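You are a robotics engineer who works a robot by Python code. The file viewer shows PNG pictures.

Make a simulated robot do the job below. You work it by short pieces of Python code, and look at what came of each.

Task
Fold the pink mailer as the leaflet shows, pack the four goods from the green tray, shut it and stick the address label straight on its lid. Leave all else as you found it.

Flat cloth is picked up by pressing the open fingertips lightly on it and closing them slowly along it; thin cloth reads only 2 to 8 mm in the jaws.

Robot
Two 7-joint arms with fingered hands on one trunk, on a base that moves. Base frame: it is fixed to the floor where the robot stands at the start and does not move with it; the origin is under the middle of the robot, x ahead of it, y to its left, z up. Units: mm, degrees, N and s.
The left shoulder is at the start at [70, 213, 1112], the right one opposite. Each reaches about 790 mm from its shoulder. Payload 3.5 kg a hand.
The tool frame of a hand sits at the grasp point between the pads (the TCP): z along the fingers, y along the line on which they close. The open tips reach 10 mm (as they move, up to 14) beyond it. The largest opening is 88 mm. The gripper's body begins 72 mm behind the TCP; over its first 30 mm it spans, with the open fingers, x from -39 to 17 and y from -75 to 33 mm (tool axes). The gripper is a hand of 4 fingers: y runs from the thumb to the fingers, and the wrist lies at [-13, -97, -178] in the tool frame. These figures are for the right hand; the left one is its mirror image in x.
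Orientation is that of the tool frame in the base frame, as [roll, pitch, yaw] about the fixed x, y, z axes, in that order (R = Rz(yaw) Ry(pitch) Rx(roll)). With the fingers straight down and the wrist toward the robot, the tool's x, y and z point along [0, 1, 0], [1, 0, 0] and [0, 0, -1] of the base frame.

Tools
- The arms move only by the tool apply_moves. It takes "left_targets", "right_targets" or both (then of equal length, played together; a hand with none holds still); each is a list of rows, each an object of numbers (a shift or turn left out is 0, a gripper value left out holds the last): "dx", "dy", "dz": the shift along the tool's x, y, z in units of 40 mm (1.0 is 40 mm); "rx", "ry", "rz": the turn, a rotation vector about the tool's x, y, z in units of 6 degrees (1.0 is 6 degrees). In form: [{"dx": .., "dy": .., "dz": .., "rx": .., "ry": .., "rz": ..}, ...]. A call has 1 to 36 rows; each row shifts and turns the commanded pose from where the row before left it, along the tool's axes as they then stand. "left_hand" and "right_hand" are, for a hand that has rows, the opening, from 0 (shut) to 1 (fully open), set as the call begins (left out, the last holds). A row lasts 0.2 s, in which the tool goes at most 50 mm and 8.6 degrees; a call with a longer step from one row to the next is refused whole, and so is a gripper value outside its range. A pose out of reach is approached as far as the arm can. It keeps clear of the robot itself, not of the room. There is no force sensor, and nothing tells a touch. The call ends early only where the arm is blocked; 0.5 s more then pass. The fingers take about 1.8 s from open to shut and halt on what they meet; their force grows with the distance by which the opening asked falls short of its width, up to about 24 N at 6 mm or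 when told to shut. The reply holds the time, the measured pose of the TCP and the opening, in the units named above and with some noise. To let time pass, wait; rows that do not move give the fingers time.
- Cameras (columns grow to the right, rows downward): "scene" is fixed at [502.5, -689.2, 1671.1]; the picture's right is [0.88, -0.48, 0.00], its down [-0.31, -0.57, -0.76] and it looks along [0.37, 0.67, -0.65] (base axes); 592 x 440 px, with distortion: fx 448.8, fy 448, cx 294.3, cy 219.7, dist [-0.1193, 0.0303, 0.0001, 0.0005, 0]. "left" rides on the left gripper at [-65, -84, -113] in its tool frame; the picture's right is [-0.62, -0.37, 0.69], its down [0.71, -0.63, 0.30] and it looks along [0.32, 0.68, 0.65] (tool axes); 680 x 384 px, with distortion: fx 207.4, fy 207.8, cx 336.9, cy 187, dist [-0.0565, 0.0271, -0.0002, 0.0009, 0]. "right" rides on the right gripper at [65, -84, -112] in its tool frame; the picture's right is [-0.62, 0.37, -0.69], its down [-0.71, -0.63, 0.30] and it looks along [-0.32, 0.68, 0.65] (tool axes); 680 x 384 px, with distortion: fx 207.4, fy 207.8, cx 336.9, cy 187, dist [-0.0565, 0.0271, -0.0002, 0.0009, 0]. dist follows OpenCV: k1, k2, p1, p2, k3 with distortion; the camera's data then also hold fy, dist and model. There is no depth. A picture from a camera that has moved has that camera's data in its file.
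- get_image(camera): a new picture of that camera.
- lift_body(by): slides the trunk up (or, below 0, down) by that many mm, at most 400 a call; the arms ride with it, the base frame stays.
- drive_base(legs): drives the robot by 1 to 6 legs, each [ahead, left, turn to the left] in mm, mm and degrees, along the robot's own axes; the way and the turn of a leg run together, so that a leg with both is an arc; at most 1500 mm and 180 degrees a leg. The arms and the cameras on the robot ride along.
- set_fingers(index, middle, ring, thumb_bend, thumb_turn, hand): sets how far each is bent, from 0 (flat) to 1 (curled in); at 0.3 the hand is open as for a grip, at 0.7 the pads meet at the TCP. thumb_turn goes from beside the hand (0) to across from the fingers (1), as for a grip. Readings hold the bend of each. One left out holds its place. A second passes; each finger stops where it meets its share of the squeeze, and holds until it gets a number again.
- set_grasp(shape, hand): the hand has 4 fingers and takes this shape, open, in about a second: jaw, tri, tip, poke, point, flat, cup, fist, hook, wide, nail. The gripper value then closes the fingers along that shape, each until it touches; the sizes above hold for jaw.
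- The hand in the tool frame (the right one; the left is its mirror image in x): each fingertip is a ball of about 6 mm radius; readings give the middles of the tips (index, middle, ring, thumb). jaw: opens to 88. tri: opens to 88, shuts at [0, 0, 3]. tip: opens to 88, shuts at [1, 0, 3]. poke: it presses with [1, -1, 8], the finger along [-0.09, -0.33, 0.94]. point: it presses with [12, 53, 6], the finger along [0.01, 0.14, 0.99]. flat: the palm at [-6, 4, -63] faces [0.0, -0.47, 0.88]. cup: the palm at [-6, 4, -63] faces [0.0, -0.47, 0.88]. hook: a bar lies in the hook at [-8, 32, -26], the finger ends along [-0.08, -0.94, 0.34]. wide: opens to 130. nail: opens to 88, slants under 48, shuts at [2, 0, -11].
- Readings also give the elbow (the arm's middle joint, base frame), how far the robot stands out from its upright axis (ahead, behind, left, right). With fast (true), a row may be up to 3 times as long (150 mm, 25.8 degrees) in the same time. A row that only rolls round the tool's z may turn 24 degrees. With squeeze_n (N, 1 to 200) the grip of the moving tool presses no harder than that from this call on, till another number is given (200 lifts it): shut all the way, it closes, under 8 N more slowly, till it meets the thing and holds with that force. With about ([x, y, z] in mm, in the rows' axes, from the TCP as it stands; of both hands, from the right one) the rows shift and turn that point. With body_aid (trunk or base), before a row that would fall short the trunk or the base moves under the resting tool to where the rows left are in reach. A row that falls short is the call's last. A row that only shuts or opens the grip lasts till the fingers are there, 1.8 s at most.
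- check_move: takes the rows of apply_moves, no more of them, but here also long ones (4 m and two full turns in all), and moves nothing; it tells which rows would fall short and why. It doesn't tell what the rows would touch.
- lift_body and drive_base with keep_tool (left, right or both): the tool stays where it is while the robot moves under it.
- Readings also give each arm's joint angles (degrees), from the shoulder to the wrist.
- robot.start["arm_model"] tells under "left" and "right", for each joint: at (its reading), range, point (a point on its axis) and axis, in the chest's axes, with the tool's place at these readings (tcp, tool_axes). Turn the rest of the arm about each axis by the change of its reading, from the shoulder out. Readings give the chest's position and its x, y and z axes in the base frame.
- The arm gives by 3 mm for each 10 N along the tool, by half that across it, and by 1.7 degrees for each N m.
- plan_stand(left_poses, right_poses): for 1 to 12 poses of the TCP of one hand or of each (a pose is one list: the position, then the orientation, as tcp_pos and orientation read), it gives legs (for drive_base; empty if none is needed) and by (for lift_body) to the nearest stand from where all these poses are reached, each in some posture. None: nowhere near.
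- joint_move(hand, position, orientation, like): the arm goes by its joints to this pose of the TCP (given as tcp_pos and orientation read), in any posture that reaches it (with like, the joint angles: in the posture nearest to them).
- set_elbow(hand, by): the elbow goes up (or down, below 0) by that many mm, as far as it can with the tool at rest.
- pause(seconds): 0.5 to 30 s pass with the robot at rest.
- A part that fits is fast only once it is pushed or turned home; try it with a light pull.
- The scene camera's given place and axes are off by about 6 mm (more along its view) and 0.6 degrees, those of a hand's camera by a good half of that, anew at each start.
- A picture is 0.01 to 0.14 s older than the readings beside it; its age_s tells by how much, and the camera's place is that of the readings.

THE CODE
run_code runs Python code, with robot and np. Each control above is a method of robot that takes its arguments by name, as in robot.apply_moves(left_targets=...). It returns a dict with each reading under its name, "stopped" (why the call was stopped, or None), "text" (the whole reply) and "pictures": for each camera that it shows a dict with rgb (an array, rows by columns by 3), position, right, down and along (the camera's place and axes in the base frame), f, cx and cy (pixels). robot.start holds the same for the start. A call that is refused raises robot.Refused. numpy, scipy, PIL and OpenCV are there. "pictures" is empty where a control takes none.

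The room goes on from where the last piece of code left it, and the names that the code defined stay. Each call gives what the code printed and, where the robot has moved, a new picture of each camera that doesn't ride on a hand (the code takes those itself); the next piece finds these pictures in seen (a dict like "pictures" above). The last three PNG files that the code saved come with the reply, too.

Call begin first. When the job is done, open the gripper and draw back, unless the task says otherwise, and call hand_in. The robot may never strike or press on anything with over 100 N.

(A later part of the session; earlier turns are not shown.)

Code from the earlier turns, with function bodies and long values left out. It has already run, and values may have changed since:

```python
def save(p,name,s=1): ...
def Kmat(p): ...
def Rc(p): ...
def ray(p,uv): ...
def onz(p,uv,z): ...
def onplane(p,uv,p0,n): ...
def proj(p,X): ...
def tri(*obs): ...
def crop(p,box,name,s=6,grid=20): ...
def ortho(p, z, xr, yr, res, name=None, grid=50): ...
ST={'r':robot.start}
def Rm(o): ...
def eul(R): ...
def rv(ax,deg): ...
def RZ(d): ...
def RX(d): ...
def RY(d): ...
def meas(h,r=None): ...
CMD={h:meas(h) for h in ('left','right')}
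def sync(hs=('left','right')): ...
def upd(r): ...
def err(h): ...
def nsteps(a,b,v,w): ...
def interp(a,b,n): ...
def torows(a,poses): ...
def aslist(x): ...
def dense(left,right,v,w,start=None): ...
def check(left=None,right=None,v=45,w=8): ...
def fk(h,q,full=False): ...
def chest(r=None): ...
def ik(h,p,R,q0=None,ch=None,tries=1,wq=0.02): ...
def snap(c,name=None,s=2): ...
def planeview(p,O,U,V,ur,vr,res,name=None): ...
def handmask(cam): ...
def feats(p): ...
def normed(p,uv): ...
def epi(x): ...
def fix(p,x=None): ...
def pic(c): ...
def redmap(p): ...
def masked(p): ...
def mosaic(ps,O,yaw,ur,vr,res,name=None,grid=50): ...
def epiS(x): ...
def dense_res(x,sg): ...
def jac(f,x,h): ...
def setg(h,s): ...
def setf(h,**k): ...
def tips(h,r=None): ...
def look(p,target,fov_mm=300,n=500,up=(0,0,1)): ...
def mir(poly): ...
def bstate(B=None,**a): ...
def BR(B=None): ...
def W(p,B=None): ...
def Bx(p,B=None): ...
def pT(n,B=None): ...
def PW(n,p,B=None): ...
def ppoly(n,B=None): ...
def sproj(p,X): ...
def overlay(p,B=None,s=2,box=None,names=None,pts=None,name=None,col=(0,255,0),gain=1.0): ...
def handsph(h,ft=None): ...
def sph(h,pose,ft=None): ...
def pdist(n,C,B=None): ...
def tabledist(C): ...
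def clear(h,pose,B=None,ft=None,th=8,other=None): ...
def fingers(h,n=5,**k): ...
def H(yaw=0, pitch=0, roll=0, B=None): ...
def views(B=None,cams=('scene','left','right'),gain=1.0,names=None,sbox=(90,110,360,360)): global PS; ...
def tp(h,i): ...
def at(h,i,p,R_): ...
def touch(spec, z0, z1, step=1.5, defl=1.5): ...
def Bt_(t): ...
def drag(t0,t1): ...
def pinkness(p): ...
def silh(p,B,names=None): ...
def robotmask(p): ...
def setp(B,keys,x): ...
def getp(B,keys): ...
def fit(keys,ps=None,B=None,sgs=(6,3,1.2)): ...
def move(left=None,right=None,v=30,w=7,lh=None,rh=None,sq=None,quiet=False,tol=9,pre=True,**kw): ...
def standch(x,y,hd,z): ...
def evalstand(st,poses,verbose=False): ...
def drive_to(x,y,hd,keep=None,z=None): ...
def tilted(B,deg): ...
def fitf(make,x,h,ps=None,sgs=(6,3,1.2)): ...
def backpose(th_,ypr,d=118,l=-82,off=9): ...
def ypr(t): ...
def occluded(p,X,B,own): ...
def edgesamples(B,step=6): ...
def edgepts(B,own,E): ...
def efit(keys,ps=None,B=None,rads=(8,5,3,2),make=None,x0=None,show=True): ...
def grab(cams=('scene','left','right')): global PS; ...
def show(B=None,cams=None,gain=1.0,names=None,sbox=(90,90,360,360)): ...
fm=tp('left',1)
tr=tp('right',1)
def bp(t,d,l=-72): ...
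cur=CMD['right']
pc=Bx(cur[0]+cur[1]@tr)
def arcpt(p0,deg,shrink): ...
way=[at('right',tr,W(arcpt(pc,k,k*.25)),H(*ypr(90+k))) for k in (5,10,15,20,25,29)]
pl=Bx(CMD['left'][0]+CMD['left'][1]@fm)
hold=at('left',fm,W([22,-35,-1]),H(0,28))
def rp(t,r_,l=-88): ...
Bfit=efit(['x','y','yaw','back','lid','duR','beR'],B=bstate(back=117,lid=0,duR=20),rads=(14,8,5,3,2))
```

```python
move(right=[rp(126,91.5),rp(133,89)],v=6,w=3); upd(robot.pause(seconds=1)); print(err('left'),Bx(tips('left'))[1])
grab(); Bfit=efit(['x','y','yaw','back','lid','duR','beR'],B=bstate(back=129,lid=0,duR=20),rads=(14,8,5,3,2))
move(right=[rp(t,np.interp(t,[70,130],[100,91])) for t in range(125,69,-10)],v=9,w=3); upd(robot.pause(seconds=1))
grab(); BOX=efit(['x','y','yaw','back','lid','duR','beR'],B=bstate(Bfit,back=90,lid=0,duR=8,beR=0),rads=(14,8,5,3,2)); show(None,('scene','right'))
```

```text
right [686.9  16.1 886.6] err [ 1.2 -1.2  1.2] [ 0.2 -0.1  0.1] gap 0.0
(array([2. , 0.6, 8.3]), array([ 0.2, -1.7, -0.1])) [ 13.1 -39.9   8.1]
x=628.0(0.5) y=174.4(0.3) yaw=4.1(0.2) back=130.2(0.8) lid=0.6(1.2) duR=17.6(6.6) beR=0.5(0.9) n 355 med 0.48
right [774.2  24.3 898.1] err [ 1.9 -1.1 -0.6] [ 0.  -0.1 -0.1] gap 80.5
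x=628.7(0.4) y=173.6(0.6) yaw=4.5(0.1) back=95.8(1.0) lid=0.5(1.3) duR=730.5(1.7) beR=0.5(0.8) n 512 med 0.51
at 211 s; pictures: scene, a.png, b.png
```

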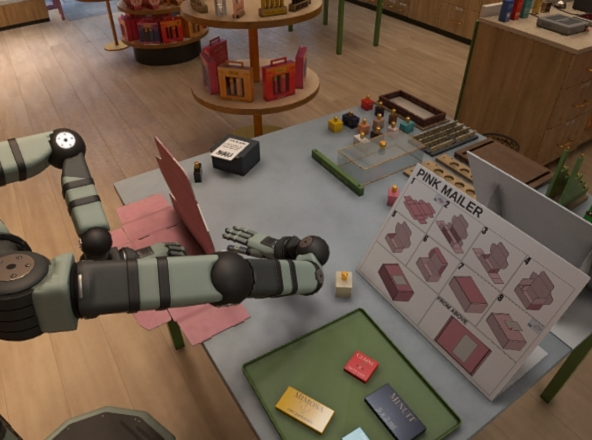

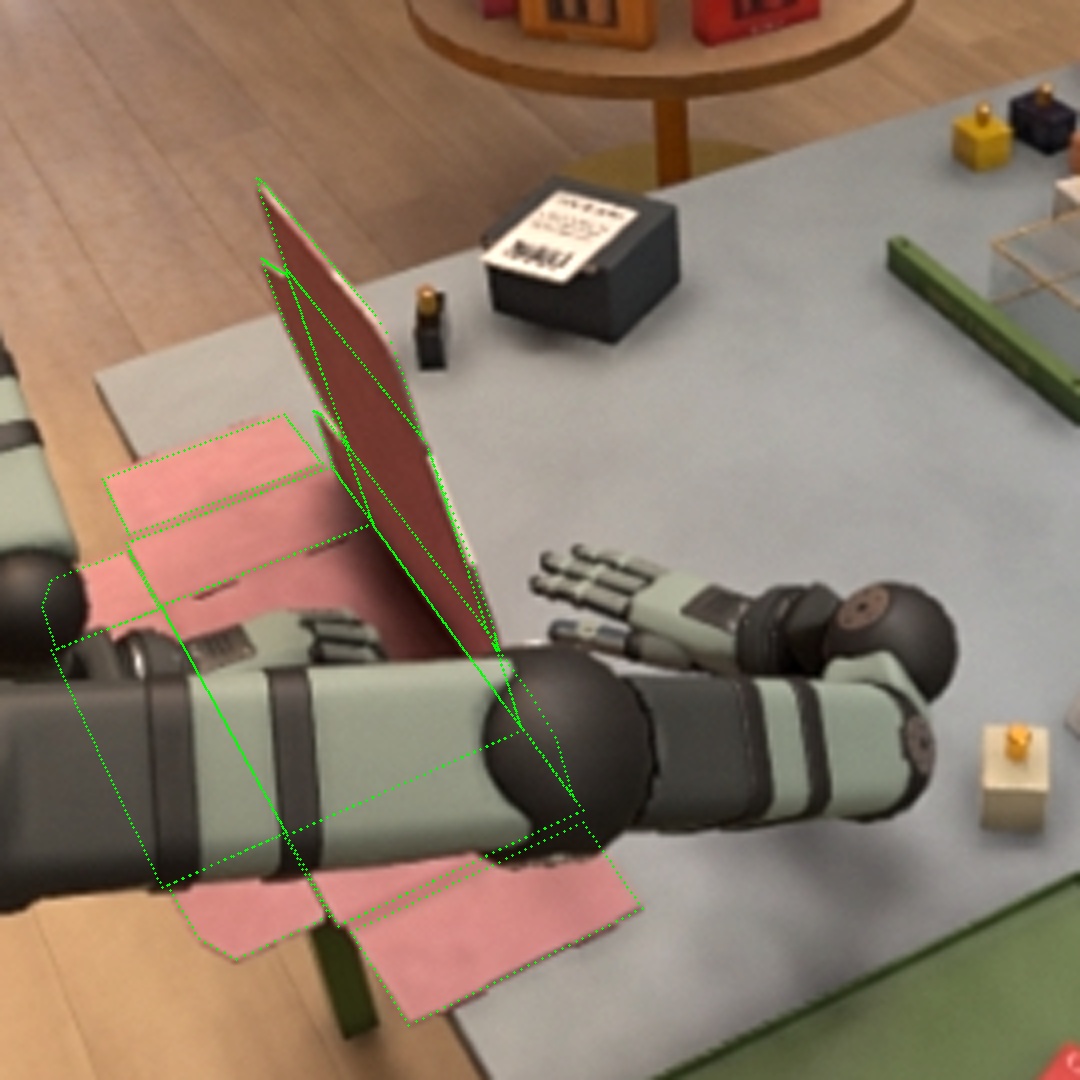

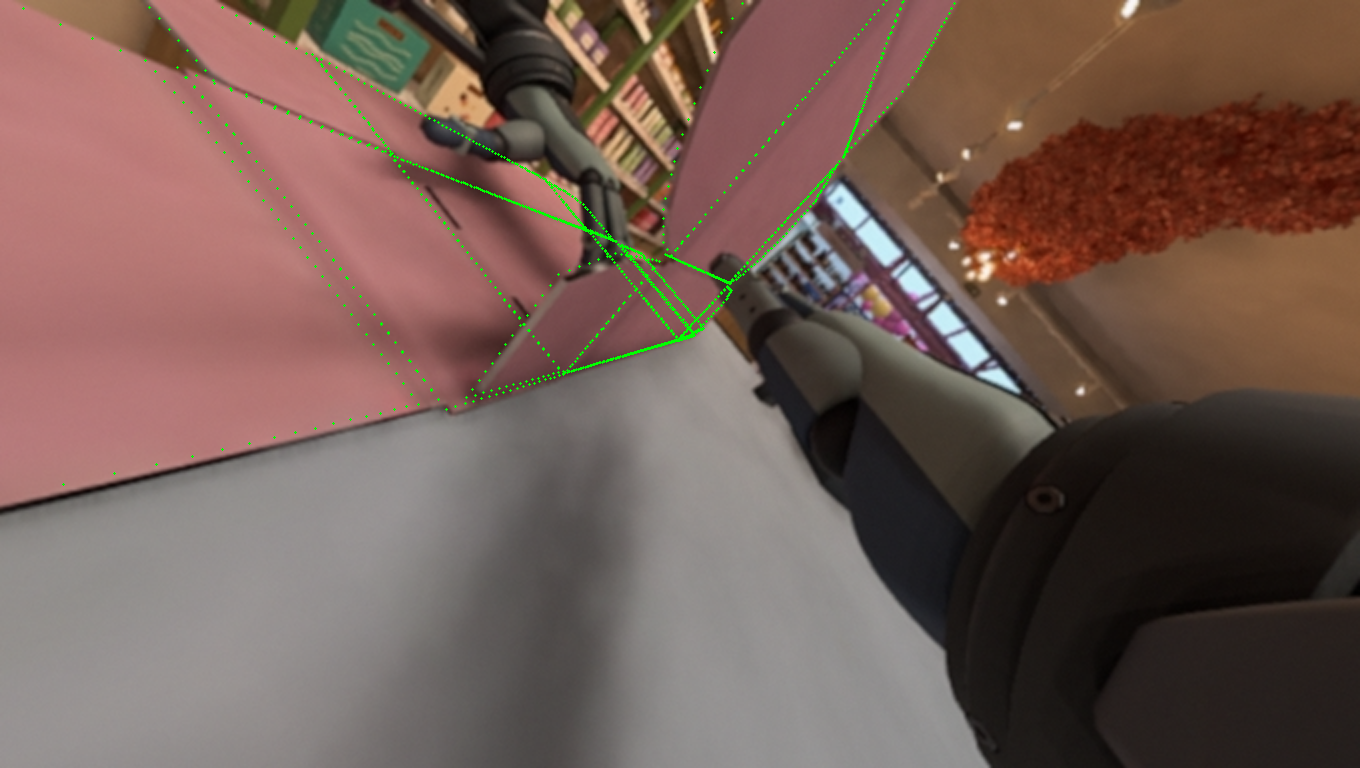

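```python
BOX['a']['duR']=10.5
move(right=[at('right',tr,W([130,-150,110]),H(100,22)),at('right',tr,W([125,-240,130]),H(85,10))],left=[at('left',fm,W([15,-35,25]),H(0,28)),at('left',fm,W([-60,30,90]),H(0,15))],v=20)
setg('right','jaw');setg('left','flat');upd(robot.pause(seconds=1)); tl=tp('left',1); print(ST['r']['left_fingertips'],ST['r']['right_fingertips'])
def fp(t,r_=62,l=45,off=10.5):
    B=bstate(front=t); return at('left',tl,PW('front',[-77-r_,l,-off],B),H(-25,np.interp(t,[0,40,130],[32,28,0])))
hold=(W([0,-35,10]),H(80,0))
poses=[('left',fp(t)) for t in (-15,30,80,130)]+[('right',hold),('right',(W([0,-35,130]),H(80,0)))]
for t in (0,30,60,90,128): print(t,clear('left',fp(t),bstate(front=t),other=(hold,None)),clear('right',hold,bstate(front=t),th=15))
for st in [(200,0,25,1200),(100,50,20,1200),(50,50,20,1200),(50,100,10,1200),(100,50,25,1150),(80,20,25,1250),(100,100,15,1250)]:
    print(st,round(evalstand(st,poses),1))
```

```text
left [531.2 186.6 947.6] err [ 1.3 -0.4  1.6] [ 0. -0. -0.] gap 99.2
right [ 763.7 -143.2  961.1] err [ 1.1 -3.2 -0.2] [ 0.3 -0.   0.1] gap 80.5
[[-9.5, 80.8, -19.7], [8.9, 88.6, -15.7], [27.7, 82.0, -20.5], [-34.3, 48.8, -40.2]] [[4.7, 49.7, 2.0], [-9.5, 50.1, 3.2], [-22.6, 51.1, -0.5], [0.0, -50.5, 0.6]]
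0 {'front': ('ring', -5.0)} {'base': ('middle', 0.8), 'duR': ('wrist', 9.0), 'table': ('middle', 2.6)}
30 {'front': ('ring', 1.5)} {'base': ('middle', 0.8), 'duR': ('wrist', 9.0), 'table': ('middle', 2.6)}
60 {'front': ('ring', 1.2)} {'base': ('middle', 0.8), 'duR': ('wrist', 9.0), 'table': ('middle', 2.6)}
90 {'front': ('ring', 1.7)} {'base': ('middle', 0.8), 'duR': ('wrist', 9.0), 'table': ('middle', 2.6)}
128 {'front': ('middle', 2.9)} {'base': ('middle', 0.8), 'front': ('thumb1', 12.6), 'duR': ('wrist', 9.0), 'table': ('middle', 2.6)}
(200, 0, 25, 1200) -4.1
(100, 50, 20, 1200) 1.0
(50, 50, 20, 1200) 1.0
(50, 100, 10, 1200) 1.0
(100, 50, 25, 1150) 1.0
(80, 20, 25, 1250) 1.0
(100, 100, 15, 1250) 3.7
at 217 s; pictures: scene
```

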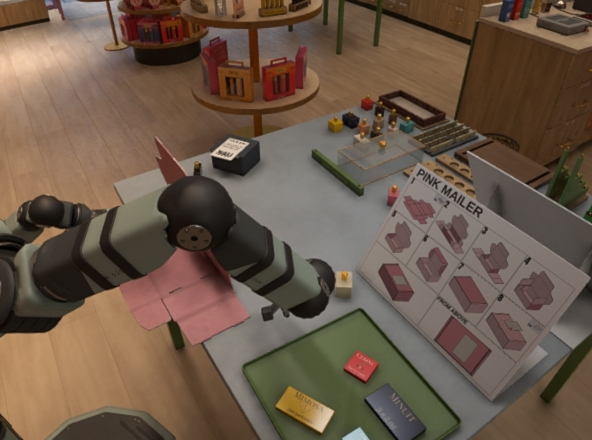

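```python
evalstand((50,100,10,1200),poses,True)
for st in [(0,100,10,1200),(30,130,4,1200),(50,130,4,1250),(20,150,4,1150),(0,100,15,1250),(60,160,4,1270)]:
    print(st,round(evalstand(st,poses),1))
print(ST['r']['left_joint angles'],ST['r']['right_joint angles'])
```

```text
left [ -17.1   26.7  146.   112.8   -5.8   16.1 -167.3] 0.0 1
left [ -16.    30.3  146.   125.1   -5.3   30.3 -164.6] 0.0 1
left [  10.6   35.2  146.   130.9   35.5   58.1 -117.9] 0.0 1
left [ 49.7  29.5 130.3 113.4  83.   47.3 -65.1] 0.0 1
right [103.9   0.7   3.9  64.5 -34.9 -24.1 -55.6] 0.0 24
right [121.2   1.7   4.7  73.1 -36.4 -31.3 -50. ] 0.0 25
(0, 100, 10, 1200) 1.0
(30, 130, 4, 1200) 1.0
(50, 130, 4, 1250) -25.0
(20, 150, 4, 1150) -28.3
(0, 100, 15, 1250) 1.0
(60, 160, 4, 1270) -13.5
[6.7, 17.9, 145.0, 143.6, 27.5, 88.7, -129.3] [133.4, 40.2, -28.4, 91.2, -54.2, -36.8, -80.4]
at 217 s; pictures: none, as the robot has not moved
```

```python
move(right=(W([20,-230,150]),H(65,0)))
drive_to(55,100,10,'both',1200)
r=upd(robot.set_elbow(hand='left',by=250)); print(r['text']); sync()
evalstand((55,100,10,1200),poses,True)
```

```text
right [ 667.6  -54.2 1012. ] err [ 0.9 -0.1  0.5] [-0.3 -0.1  0.4] gap 86.5
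 [50.0, 98.2, 10.2] [58.5, 99.5, 1199.6] [('left', array([ 1.5,  0.1, -0.2])), ('right', array([ 2.1, -1.4, -1.2]))]
time: 225.4
left_tcp_pos: [531.9, 187.3, 945.4]
left_orientation: [165.1, 0.0, 94.6]
left_finger_gap: 80.8
left_shape: flat
left_bend: [0.0, 0.0, 0.0, 0.32, 0.0]
left_fingertips: [[-9.5, 80.8, -19.7], [8.9, 88.6, -15.7], [27.7, 82.0, -20.5], [-34.3, 48.8, -40.2]]
left_joint angles: [64.2, 16.5, 79.3, 113.8, -83.1, 98.2, -165.4]
left_elbow: [329.1, 426.1, 1070.6]
left hand out of reach, approached as far as the arm can: row 1
right_tcp_pos: [668.5, -55.9, 1010.4]
right_orientation: [180.0, -0.1, 159.6]
right_finger_gap: 86.5
right_shape: jaw
right_bend: [0.3, 0.3, 0.3, 0.3, 0.97]
right_fingertips: [[4.7, 49.7, 2.0], [-9.5, 50.1, 3.2], [-22.6, 51.1, -0.5], [0.0, -50.5, 0.6]]
right_joint angles: [127.9, 19.1, -12.2, 76.4, -43.8, -33.9, -52.0]
right_elbow: [410.0, -156.2, 1347.6]
trunk travel left (down, up): [-763.0, 77.0]
robot x, y, heading: [50.0, 98.2, 10.2]
stands out: [634.0, 265.0, 327.0, 440.0]
chest position: [58.5, 99.2, 1199.5]
chest axes: [[0.9845, 0.1755, -0.0037], [-0.1755, 0.9845, 0.0012], [0.0038, -0.0005, 1.0]]
left [  52.1   34.1   42.4  108.4  -70.9   33.8 -134.1] 0.0 13
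left [  58.8   38.6   42.6  122.9  -69.6   40.6 -140.4] 0.0 14
left [ 87.7  43.4  50.3 132.3  -5.   55.8 -84.8] 0.0 12
left [104.3  30.1  56.4 119.1  37.2  30.5 -42.4] 0.0 25
right [104.6  -1.1   0.3  65.7 -38.3 -21.7 -53.2] 0.0 22
right [121.9  -0.4   1.   74.1 -40.6 -29.  -47.4] 0.0 23
at 225 s; pictures: scene
```

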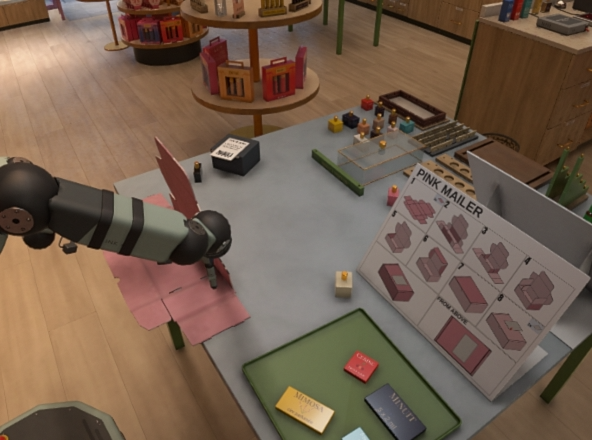

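```python
tgt=(np.array([450,380,1020.]),H(-10,15))
print(check(left=tgt)); 
qq,e=ik('left',*tgt,[130,10,0,130,0,40,0]); print(qq,e)
try:
    move(left=tgt)
except RuntimeError as ex: print(ex)
print(ST['r']['left_joint angles'])
def jmove(h,pose,like=None):
    kw={'like':[float(v) for v in like]} if like is not None else {}
    r=upd(robot.joint_move(hand=h,position=[float(v) for v in pose[0]],orientation=[float(v) for v in eul(pose[1])],**kw)); CMD[h]=(np.array(pose[0],float),pose[1]); print(err(h),r[h+'_joint angles']); 
    if np.linalg.norm(err(h)[0])>6: sync([h])
    return r
```

```text
left hand would fall short: row 1 (row 1: joint 3, 7 at its end (1 is at the shoulder); short by 111.0 mm and 5.0 degrees; another posture of the arm reaches the last pose; with body_aid the robot looks for a place from which the rows are in reach)
left fingertips at the last pose, as now bent (base frame): [[521.0, 363.0, 1061.0], [531.0, 381.0, 1059.0], [525.0, 401.0, 1061.0], [482.0, 342.0, 1071.0]]
[155.7  26.1  -6.9 142.7 -13.5  33.3 -44.7] 0.024286274771649925
left hand would fall short: row 5, 6, 7, 8 (row 5: joint 3, 7 at its end (1 is at the shoulder); short by 27.0 mm and 1.0 degrees; another posture of the arm reaches the last pose; with body_aid the robot looks for a place from which the rows are in reach)
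left fingertips at the last pose, as now bent (base frame): [[521.0, 363.0, 1061.0], [531.0, 381.0, 1059.0], [525.0, 400.0, 1061.0], [482.0, 342.0, 1071.0]]
[64.2, 16.5, 79.3, 113.8, -83.1, 98.2, -165.4]
at 225 s; pictures: scene
```

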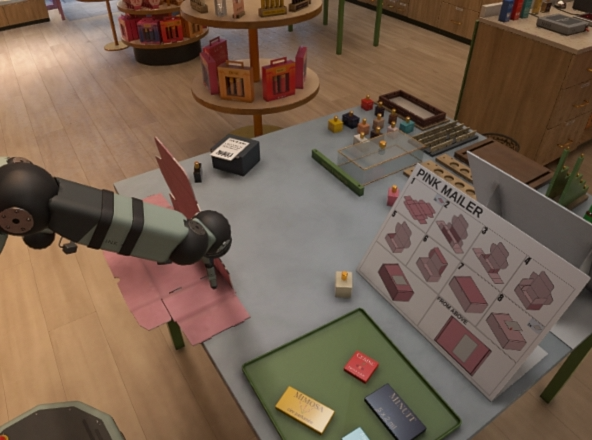

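```python
r=upd(robot.drive_base(legs=[[-280,0,0]])); sync(); print(meas('left')[0],meas('right')[0])
tgt=(np.array([260,330,1000.]),H(-15,15))
qq,e=ik('left',*tgt,[130,10,0,130,0,40,0]); print(qq,e)
jmove('left',tgt,qq)
for st in [(0,100,10,1200),(20,80,15,1230),(55,100,10,1250),(20,50,18,1250)]:
    print(st,round(evalstand(st,poses,True),1))
```

```text
STOPPED: stopped in leg 1: the robot was blocked (the scanner: something stands in the base's way); the commanded pose is now the measured one
[350.7 153.4 945. ] [ 486.5  -88.4 1011.3]
[148.   17.  -13.8 143.  -33.1  34.5 -53.8] 1.5923576948809475
(array([-0.7, -0.2, -0.6]), array([ 0.1, -0.2,  0.1])) [148.1, 16.9, -14.0, 144.1, -33.8, 35.8, -54.8]
left [ 74.4   5.7   5.1  97.3 -82.2  56.7 -99.6] 0.0 2
left [  85.7    6.1    4.5  112.2  -81.9   58.4 -101.7] 0.0 2
left [114.9   7.1  15.8 121.7 -17.5  48.8 -45.8] 0.0 22
left [123.    0.5  19.7 107.3   2.   17.  -25.1] 0.0 24
right [ 91.6   3.   10.9  37.7 -33.8 -40.4 -52.7] 0.0 18
right [110.    4.1  10.   50.7 -35.8 -43.9 -47. ] 0.0 27
(0, 100, 10, 1200) 1.8
left [ 70.1   3.    2.9  89.9 -79.2  53.7 -94.9] 0.0 5
left [ 81.2   3.    2.3 105.8 -80.7  55.5 -98.8] 0.0 3
left [108.5   4.5  13.6 117.8 -26.2  48.2 -54.4] 0.0 26
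left [118.1  -2.7  18.7 105.1  -1.7  19.1 -28.7] 0.0 20
right [ 95.3   4.1   2.   51.7 -37.3 -26.3 -51.5] 0.0 27
right [114.3   4.1   0.6  64.9 -39.2 -30.7 -47.1] 0.0 27
(20, 80, 15, 1230) 3.3
left [  56.1   17.5   20.5   91.8  -83.    43.5 -117.2] 0.0 1
left [  63.8   22.8   22.6  109.3  -83.    44.9 -127.1] 0.0 1
left [ 89.7  30.3  30.5 124.4 -30.1  54.6 -89.2] 0.0 20
left [105.8  20.5  39.3 114.7  19.4  32.5 -42. ] 0.0 29
right [ 95.7  -0.9   0.7  58.  -37.5 -21.  -54.4] 0.0 22
right [115.3  -1.    0.2  72.  -39.8 -25.1 -50.2] 0.0 22
(55, 100, 10, 1250) 1.0
left [ 68.6   2.5  -0.1  82.5 -74.6  50.3 -86.3] 0.0 9
left [ 80.1   2.   -1.2  99.2 -76.5  51.9 -90.4] 0.0 7
left [105.7   0.3   6.9 111.9 -34.3  44.4 -55.4] 0.0 23
left [115.   -7.1  11.6 100.  -10.2  17.5 -29.6] 0.0 16
right [ 92.    4.2   2.6  49.2 -35.6 -24.6 -50.4] 0.0 27
right [112.2   4.1   0.5  65.  -37.2 -27.6 -46.8] 0.0 27
(20, 50, 18, 1250) 7.5
at 235 s; pictures: scene
```

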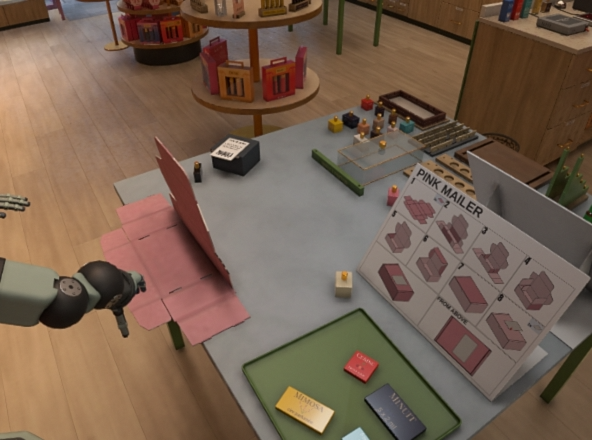

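```python
print(ST['r']['robot x, y, heading'])
def fp(t,r_=62,l=45,off=10.5,yaw=0):
    B=bstate(front=t); return at('left',tl,PW('front',[-77-r_,l,-off],B),H(yaw,np.interp(t,[0,40,130],[24,22,0])))
res=[]
for yaw in (-15,0):
  poses=[('left',fp(t,yaw=yaw)) for t in (-15,30,80,130)]+[('right',hold),('right',(W([0,-35,130]),H(80,0)))]
  for st in [(0,100,10,1200),(0,100,10,1120),(-20,50,18,1150),(0,50,18,1200),(20,20,22,1200),(0,50,18,1100),(-30,100,15,1120)]:
    print(yaw,st,round(evalstand(st,poses),1))
```

```text
[-125.6, 74.5, 10.0]
-15 (0, 100, 10, 1200) 14.5
-15 (0, 100, 10, 1120) 10.4
-15 (-20, 50, 18, 1150) 17.8
-15 (0, 50, 18, 1200) 13.5
-15 (20, 20, 22, 1200) 9.9
-15 (0, 50, 18, 1100) 12.5
-15 (-30, 100, 15, 1120) 19.9
0 (0, 100, 10, 1200) 12.7
0 (0, 100, 10, 1120) 1.0
0 (-20, 50, 18, 1150) 1.0
0 (0, 50, 18, 1200) 9.2
0 (20, 20, 22, 1200) 23.5
0 (0, 50, 18, 1100) 1.0
0 (-30, 100, 15, 1120) 8.0
at 235 s; pictures: none, as the robot has not moved
```

```python
drive_to(0,90,11,None,1185)
grab(('scene',)); BOX=efit(['x','y','yaw','back','lid'])
hold=(W([0,-35,3]),H(80,0)); 
def fp(t,r_=62,l=45,off=10.5,yaw=-10):
    B=bstate(front=t); return at('left',tl,PW('front',[-77-r_,l,-off],B),H(yaw,np.interp(t,[0,40,130],[24,22,0])))
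def pathclear(h,way,B=None,th=6,other=None):
    o=dense(way if h=='left' else None,way if h=='right' else None,10,4)[h]; res={}
    for i,p in enumerate(o):
        for k,v in clear(h,p,B,th=th,other=other).items():
            if k not in res or v[-1]<res[k][-2]: res[k]=(*v,i/len(o))
    return res
wr=[(W([0,-200,130]),H(75,0)),(W([0,-35,110]),H(80,0)),(W([0,-35,16]),H(80,0))]
wl=[at('left',tl,W([-185,60,60]),H(-10,20)),at('left',tl,W([-175,45,-30]),H(-10,24)),fp(-20)]
print(pathclear('right',wr),pathclear('left',wl))
move(left=wl,right=wr,v=25)
move(right=hold,v=4); print(Bx(tips('right')),Bx(tips('left')))
grab(); show()
```

```text
[-3.1, 83.1, 11.1] [1.4, 84.4, 1185.7] [('left', array([120.8,  23. , -11.8])), ('right', array([126.9,  27.8, -13.9]))]
x=628.5(0.8) y=172.3(1.2) yaw=4.3(0.2) back=95.4(1.3) lid=2.3(1.7) n 250 med 0.27
{'duR': ('ring1', -1.1, 0.125), 'tuck': ('wrist', 5.2, 0.65625)} {}
Traceback (most recent call last):
  File "code47", line 16, in <module>
    move(left=wl,right=wr,v=25)
    ~~~~^^^^^^^^^^^^^^^^^^^^^^^
  File "code25", line 9, in move
    if 'every row is in reach' not in t: raise RuntimeError(t[:500])
                                         ^^^^^^^^^^^^^^^^^^^^^^^^^^^
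RuntimeError: left hand would fall short: row 1, 2, 3, 4 (row 1: joint 4 at its end (1 is at the shoulder); short by 11.0 mm and 0.0 degrees; another posture of the arm reaches the last pose; with body_aid the robot looks for a place from which the rows are in reach)
left fingertips at the last pose, as now bent (base frame): [[483.0, 189.0, 829.0], [494.0, 207.0, 828.0], [488.0, 227.0, 829.0], [443.0, 169.0, 833.0]]
right fingertips at the last pose, as now bent (base frame): [[633.0, 187.0, 876.0], [647.0,
at 238 s; pictures: scene
```

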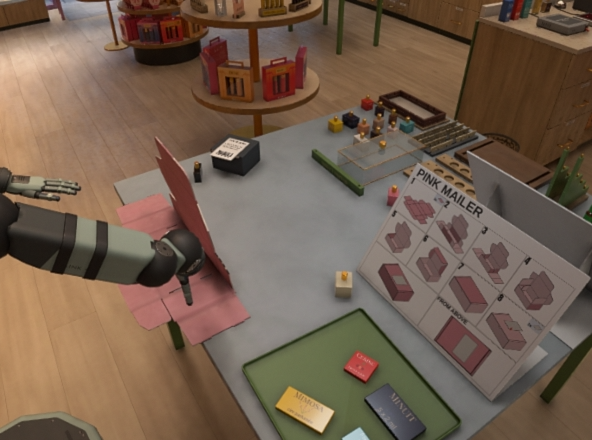

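```python
wr=[(W([-35,-200,130]),H(72,0)),(W([-25,-35,100]),H(76,0)),(W([-2,-35,16]),H(78,0))]
hold=(W([-2,-35,3]),H(78,0))
wl=[at('left',tl,W([-110,170,90]),H(-12,15)),at('left',tl,W([-185,80,25]),H(-10,20)),at('left',tl,W([-178,45,-30]),H(-10,24)),fp(-20)]
print(pathclear('right',wr),pathclear('left',wl))
move(left=wl,v=25); move(right=wr,v=25)
move(right=hold,v=4); print(Bx(tips('right')),Bx(tips('left')),ST['r']['left_joint angles'])
grab(); show()
```

```text
{} {}
left [419.  205.5 776.9] err [ 0.2 -0.4 -3.1] [0.2 0.2 0. ] gap 80.8
right [631.4 137.  876.8] err [ 2.3 -0.3 -0.7] [ 0.2  0.2 -0.1] gap 86.3
right [633.  137.9 871.2] err [3.9 0.6 6.7] [ 1.  -0.4 -0.1] gap 85.7
[[  7.7  14.9   8.6]
 [ 21.7  12.4   7.5]
 [ 34.7  10.6  11.3]
 [ -8.7 -84.    8.1]] [[-145.1   24.9  -31.9]
 [-132.    42.   -33.1]
 [-136.6   61.9  -31.3]
 [-185.2    7.5  -26.8]] [89.3, 0.8, 15.0, 112.5, -38.6, 77.7, -59.9]
at 247 s; pictures: scene, a.png, b.png, c.png
```

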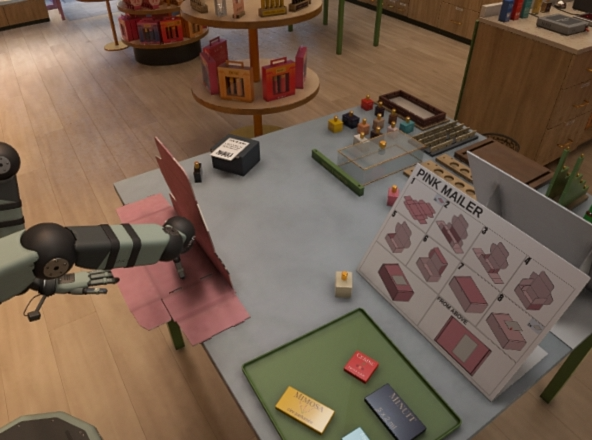

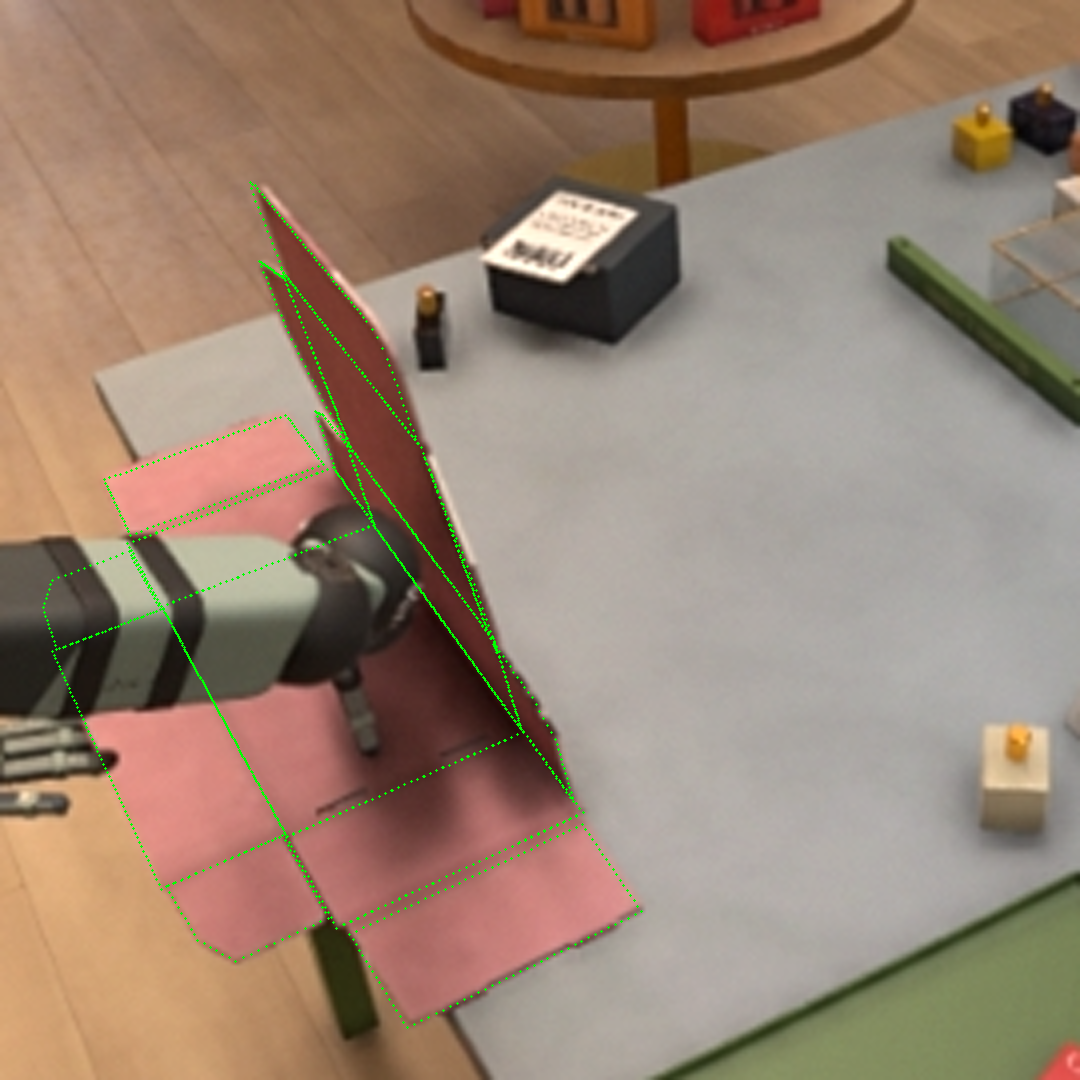

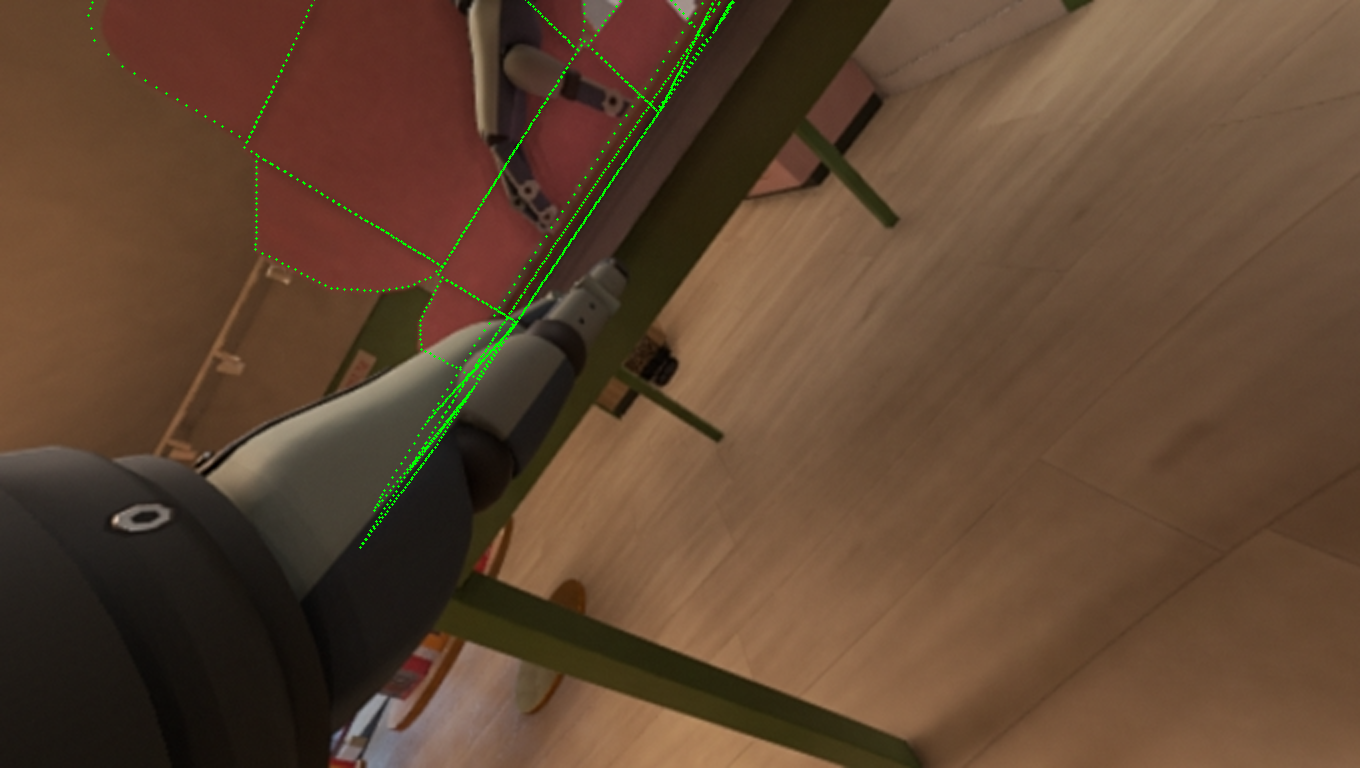

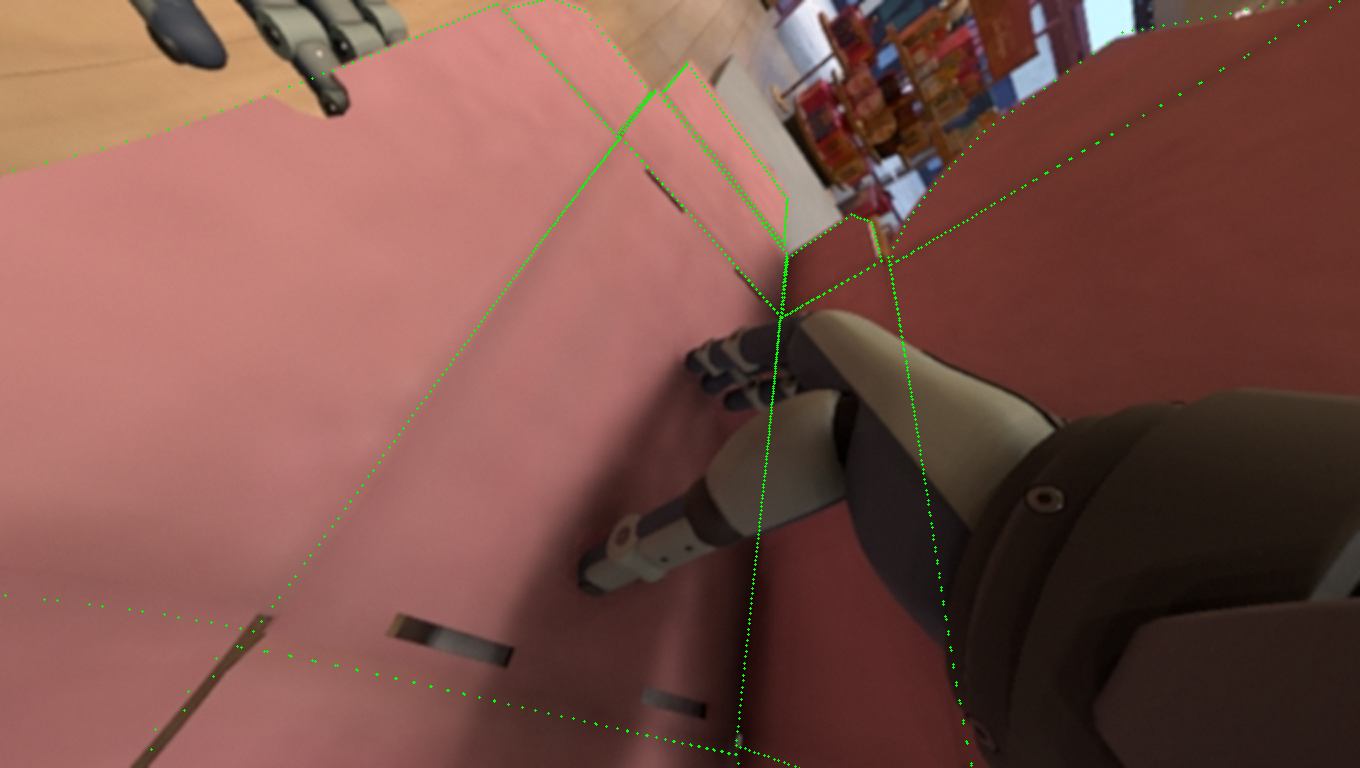

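```python
def rr(t): return np.interp(t,[0,130],[63,56])
move(left=[fp(t,rr(t)) for t in range(-10,41,10)],v=8,w=3); print(err('right'),Bx(tips('right'))[:,2],Bx(tips('left'))[1],ST['r']['left_fingertips'])
move(left=[fp(t,rr(t)) for t in range(50,91,10)],v=8,w=3); print(err('right'),Bx(tips('right'))[:,2],Bx(tips('left'))[1],ST['r']['left_fingertips'])
grab(); Bfit=efit(['x','y','yaw','back','front'],B=bstate(front=88),rads=(14,8,5,3,2)); show(Bfit)
```

```text
left [417.7 206.1 840.7] err [-0.7 -0.1 -4.1] [-0.1  0.   0.1] gap 80.8
(array([3.6, 1.8, 8.6]), array([ 1.1, -0.7, -0.3])) [10.6  9.1 13.4  9.5] [-131.3   45.1   24.7] [[-10.2, 80.0, -20.8], [8.8, 87.5, -13.7], [27.4, 81.0, -18.8], [-34.3, 48.8, -40.2]]
left [450.9 211.  884.7] err [-1.9  0.8 -4.4] [0.2 0.3 0. ] gap 80.8
(array([4.5, 2.4, 6.7]), array([ 1.2, -0.7, -0.5])) [ 8.8  7.9 11.6  7.6] [-88.   45.4  55.2] [[-10.2, 80.0, -20.8], [8.7, 90.1, -17.3], [27.0, 82.3, -20.3], [-34.3, 48.8, -40.2]]
x=627.7(0.3) y=174.2(1.4) yaw=2.4(0.1) back=91.6(0.3) front=88.0(0.2) n 538 med 0.75
at 253 s; pictures: scene, a.png, b.png, c.png
```

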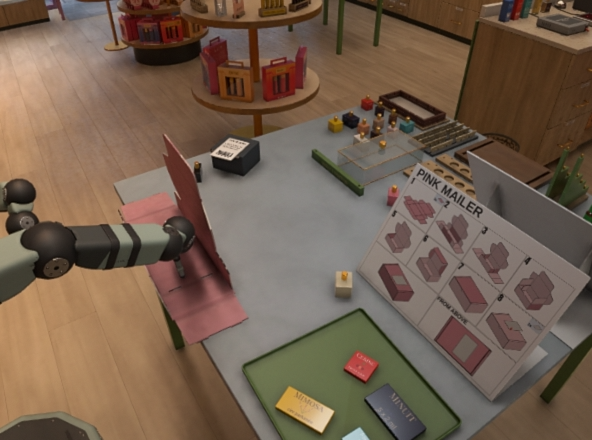

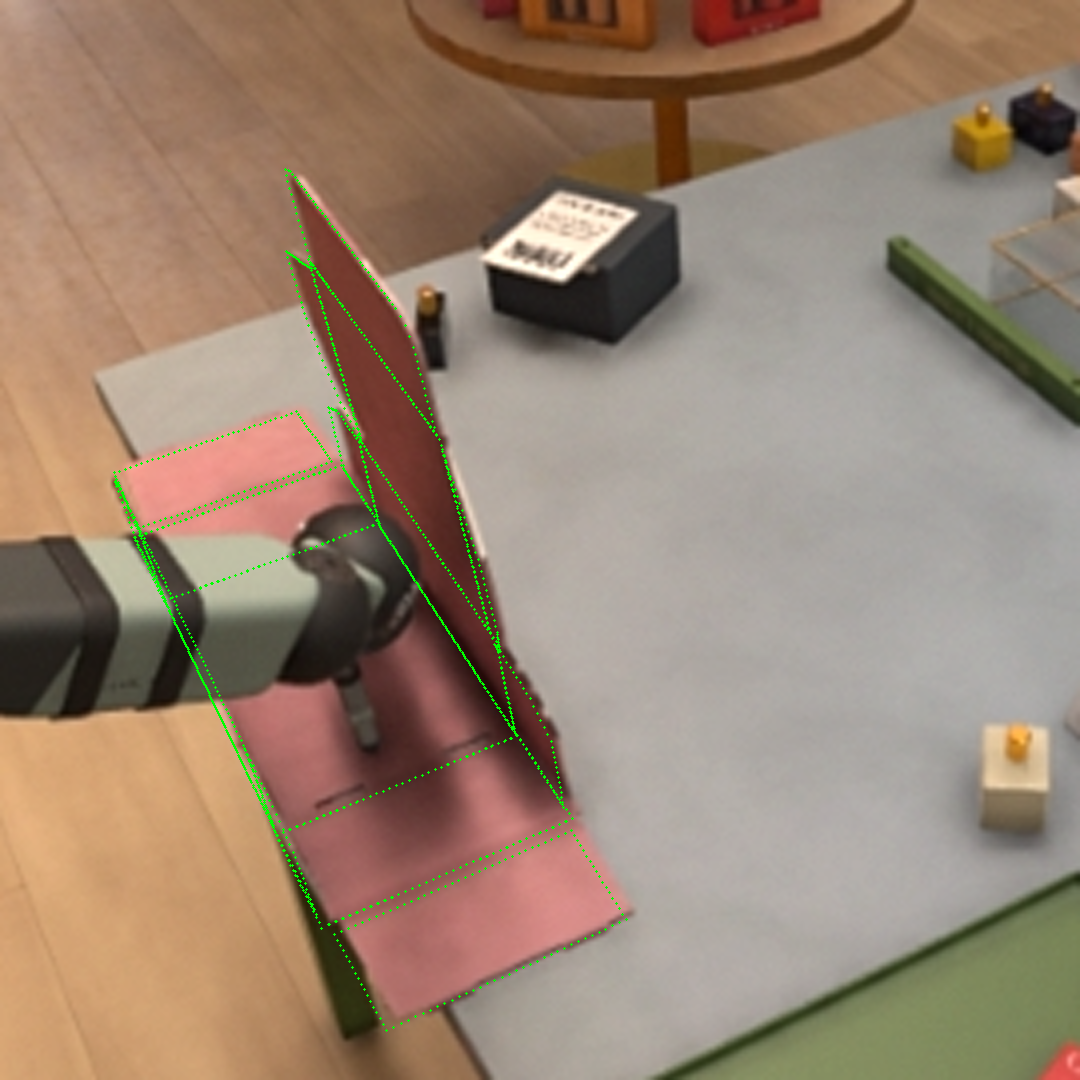

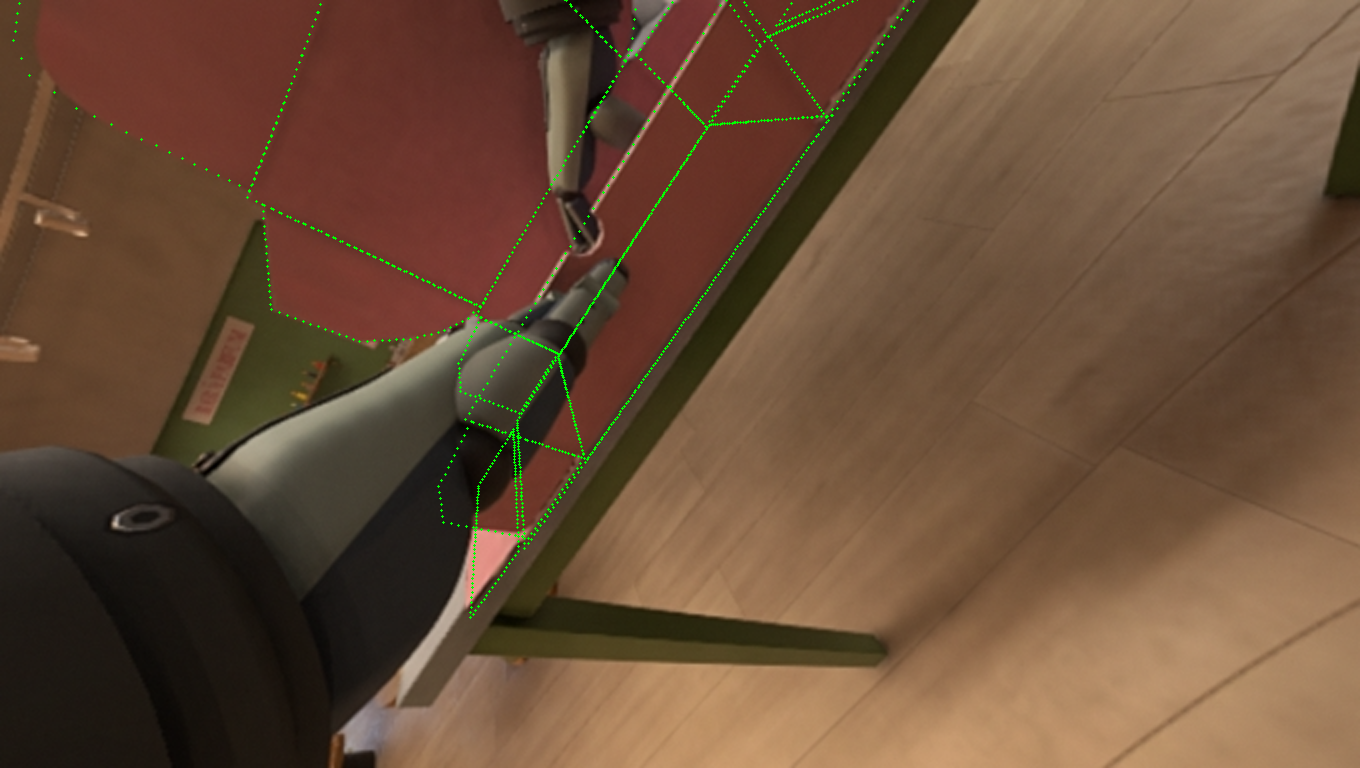

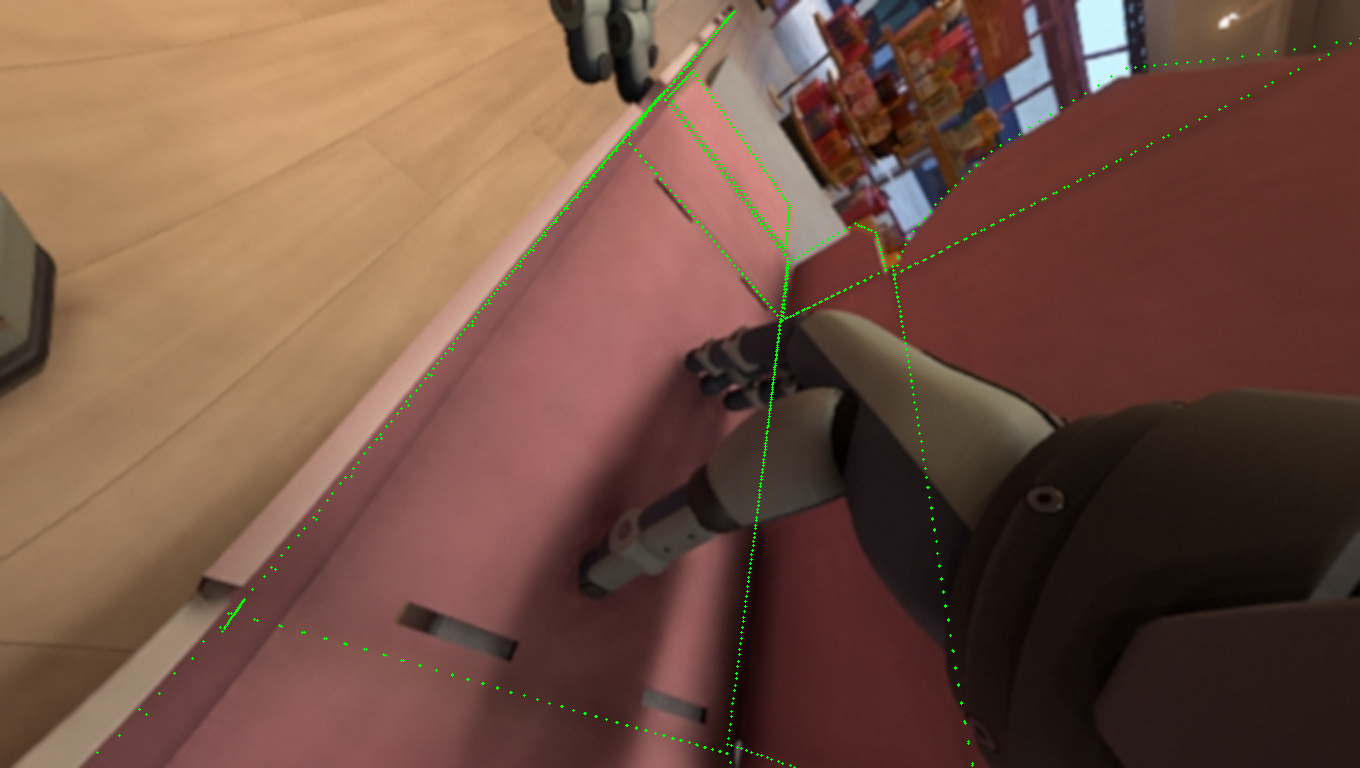

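```python
BOX=bstate(Bfit); BOX['O']=np.array([630,174,861.5]);BOX['yaw']=2.9
move(left=[fp(t,rr(t)) for t in (98,106,114,122,127)],v=6,w=3); upd(robot.pause(seconds=1)); print(err('right'),Bx(tips('right')),Bx(tips('left'))[1])
grab(); Bfit=efit(['x','y','yaw','back','lid','front'],B=bstate(front=122,back=95,lid=0),rads=(14,8,5,3,2)); show(Bfit)
```

```text
left [485.4 219.1 894.6] err [-2.   0.7 -1.2] [-0.  -0.3  0. ] gap 80.8
(array([4. , 1.6, 5.9]), array([ 1.2, -0.6, -0.4])) [[  6.2  14.5   8. ]
 [ 19.8  12.9   7.1]
 [ 33.2  10.6  10.7]
 [ -7.5 -83.7   6.8]] [-52.   45.9  52.3]
x=636.4(0.3) y=176.3(1.2) yaw=1.6(0.1) back=94.9(0.8) lid=-0.3(1.1) front=117.5(0.8) n 466 med 0.47
at 258 s; pictures: scene, a.png, b.png, c.png
```

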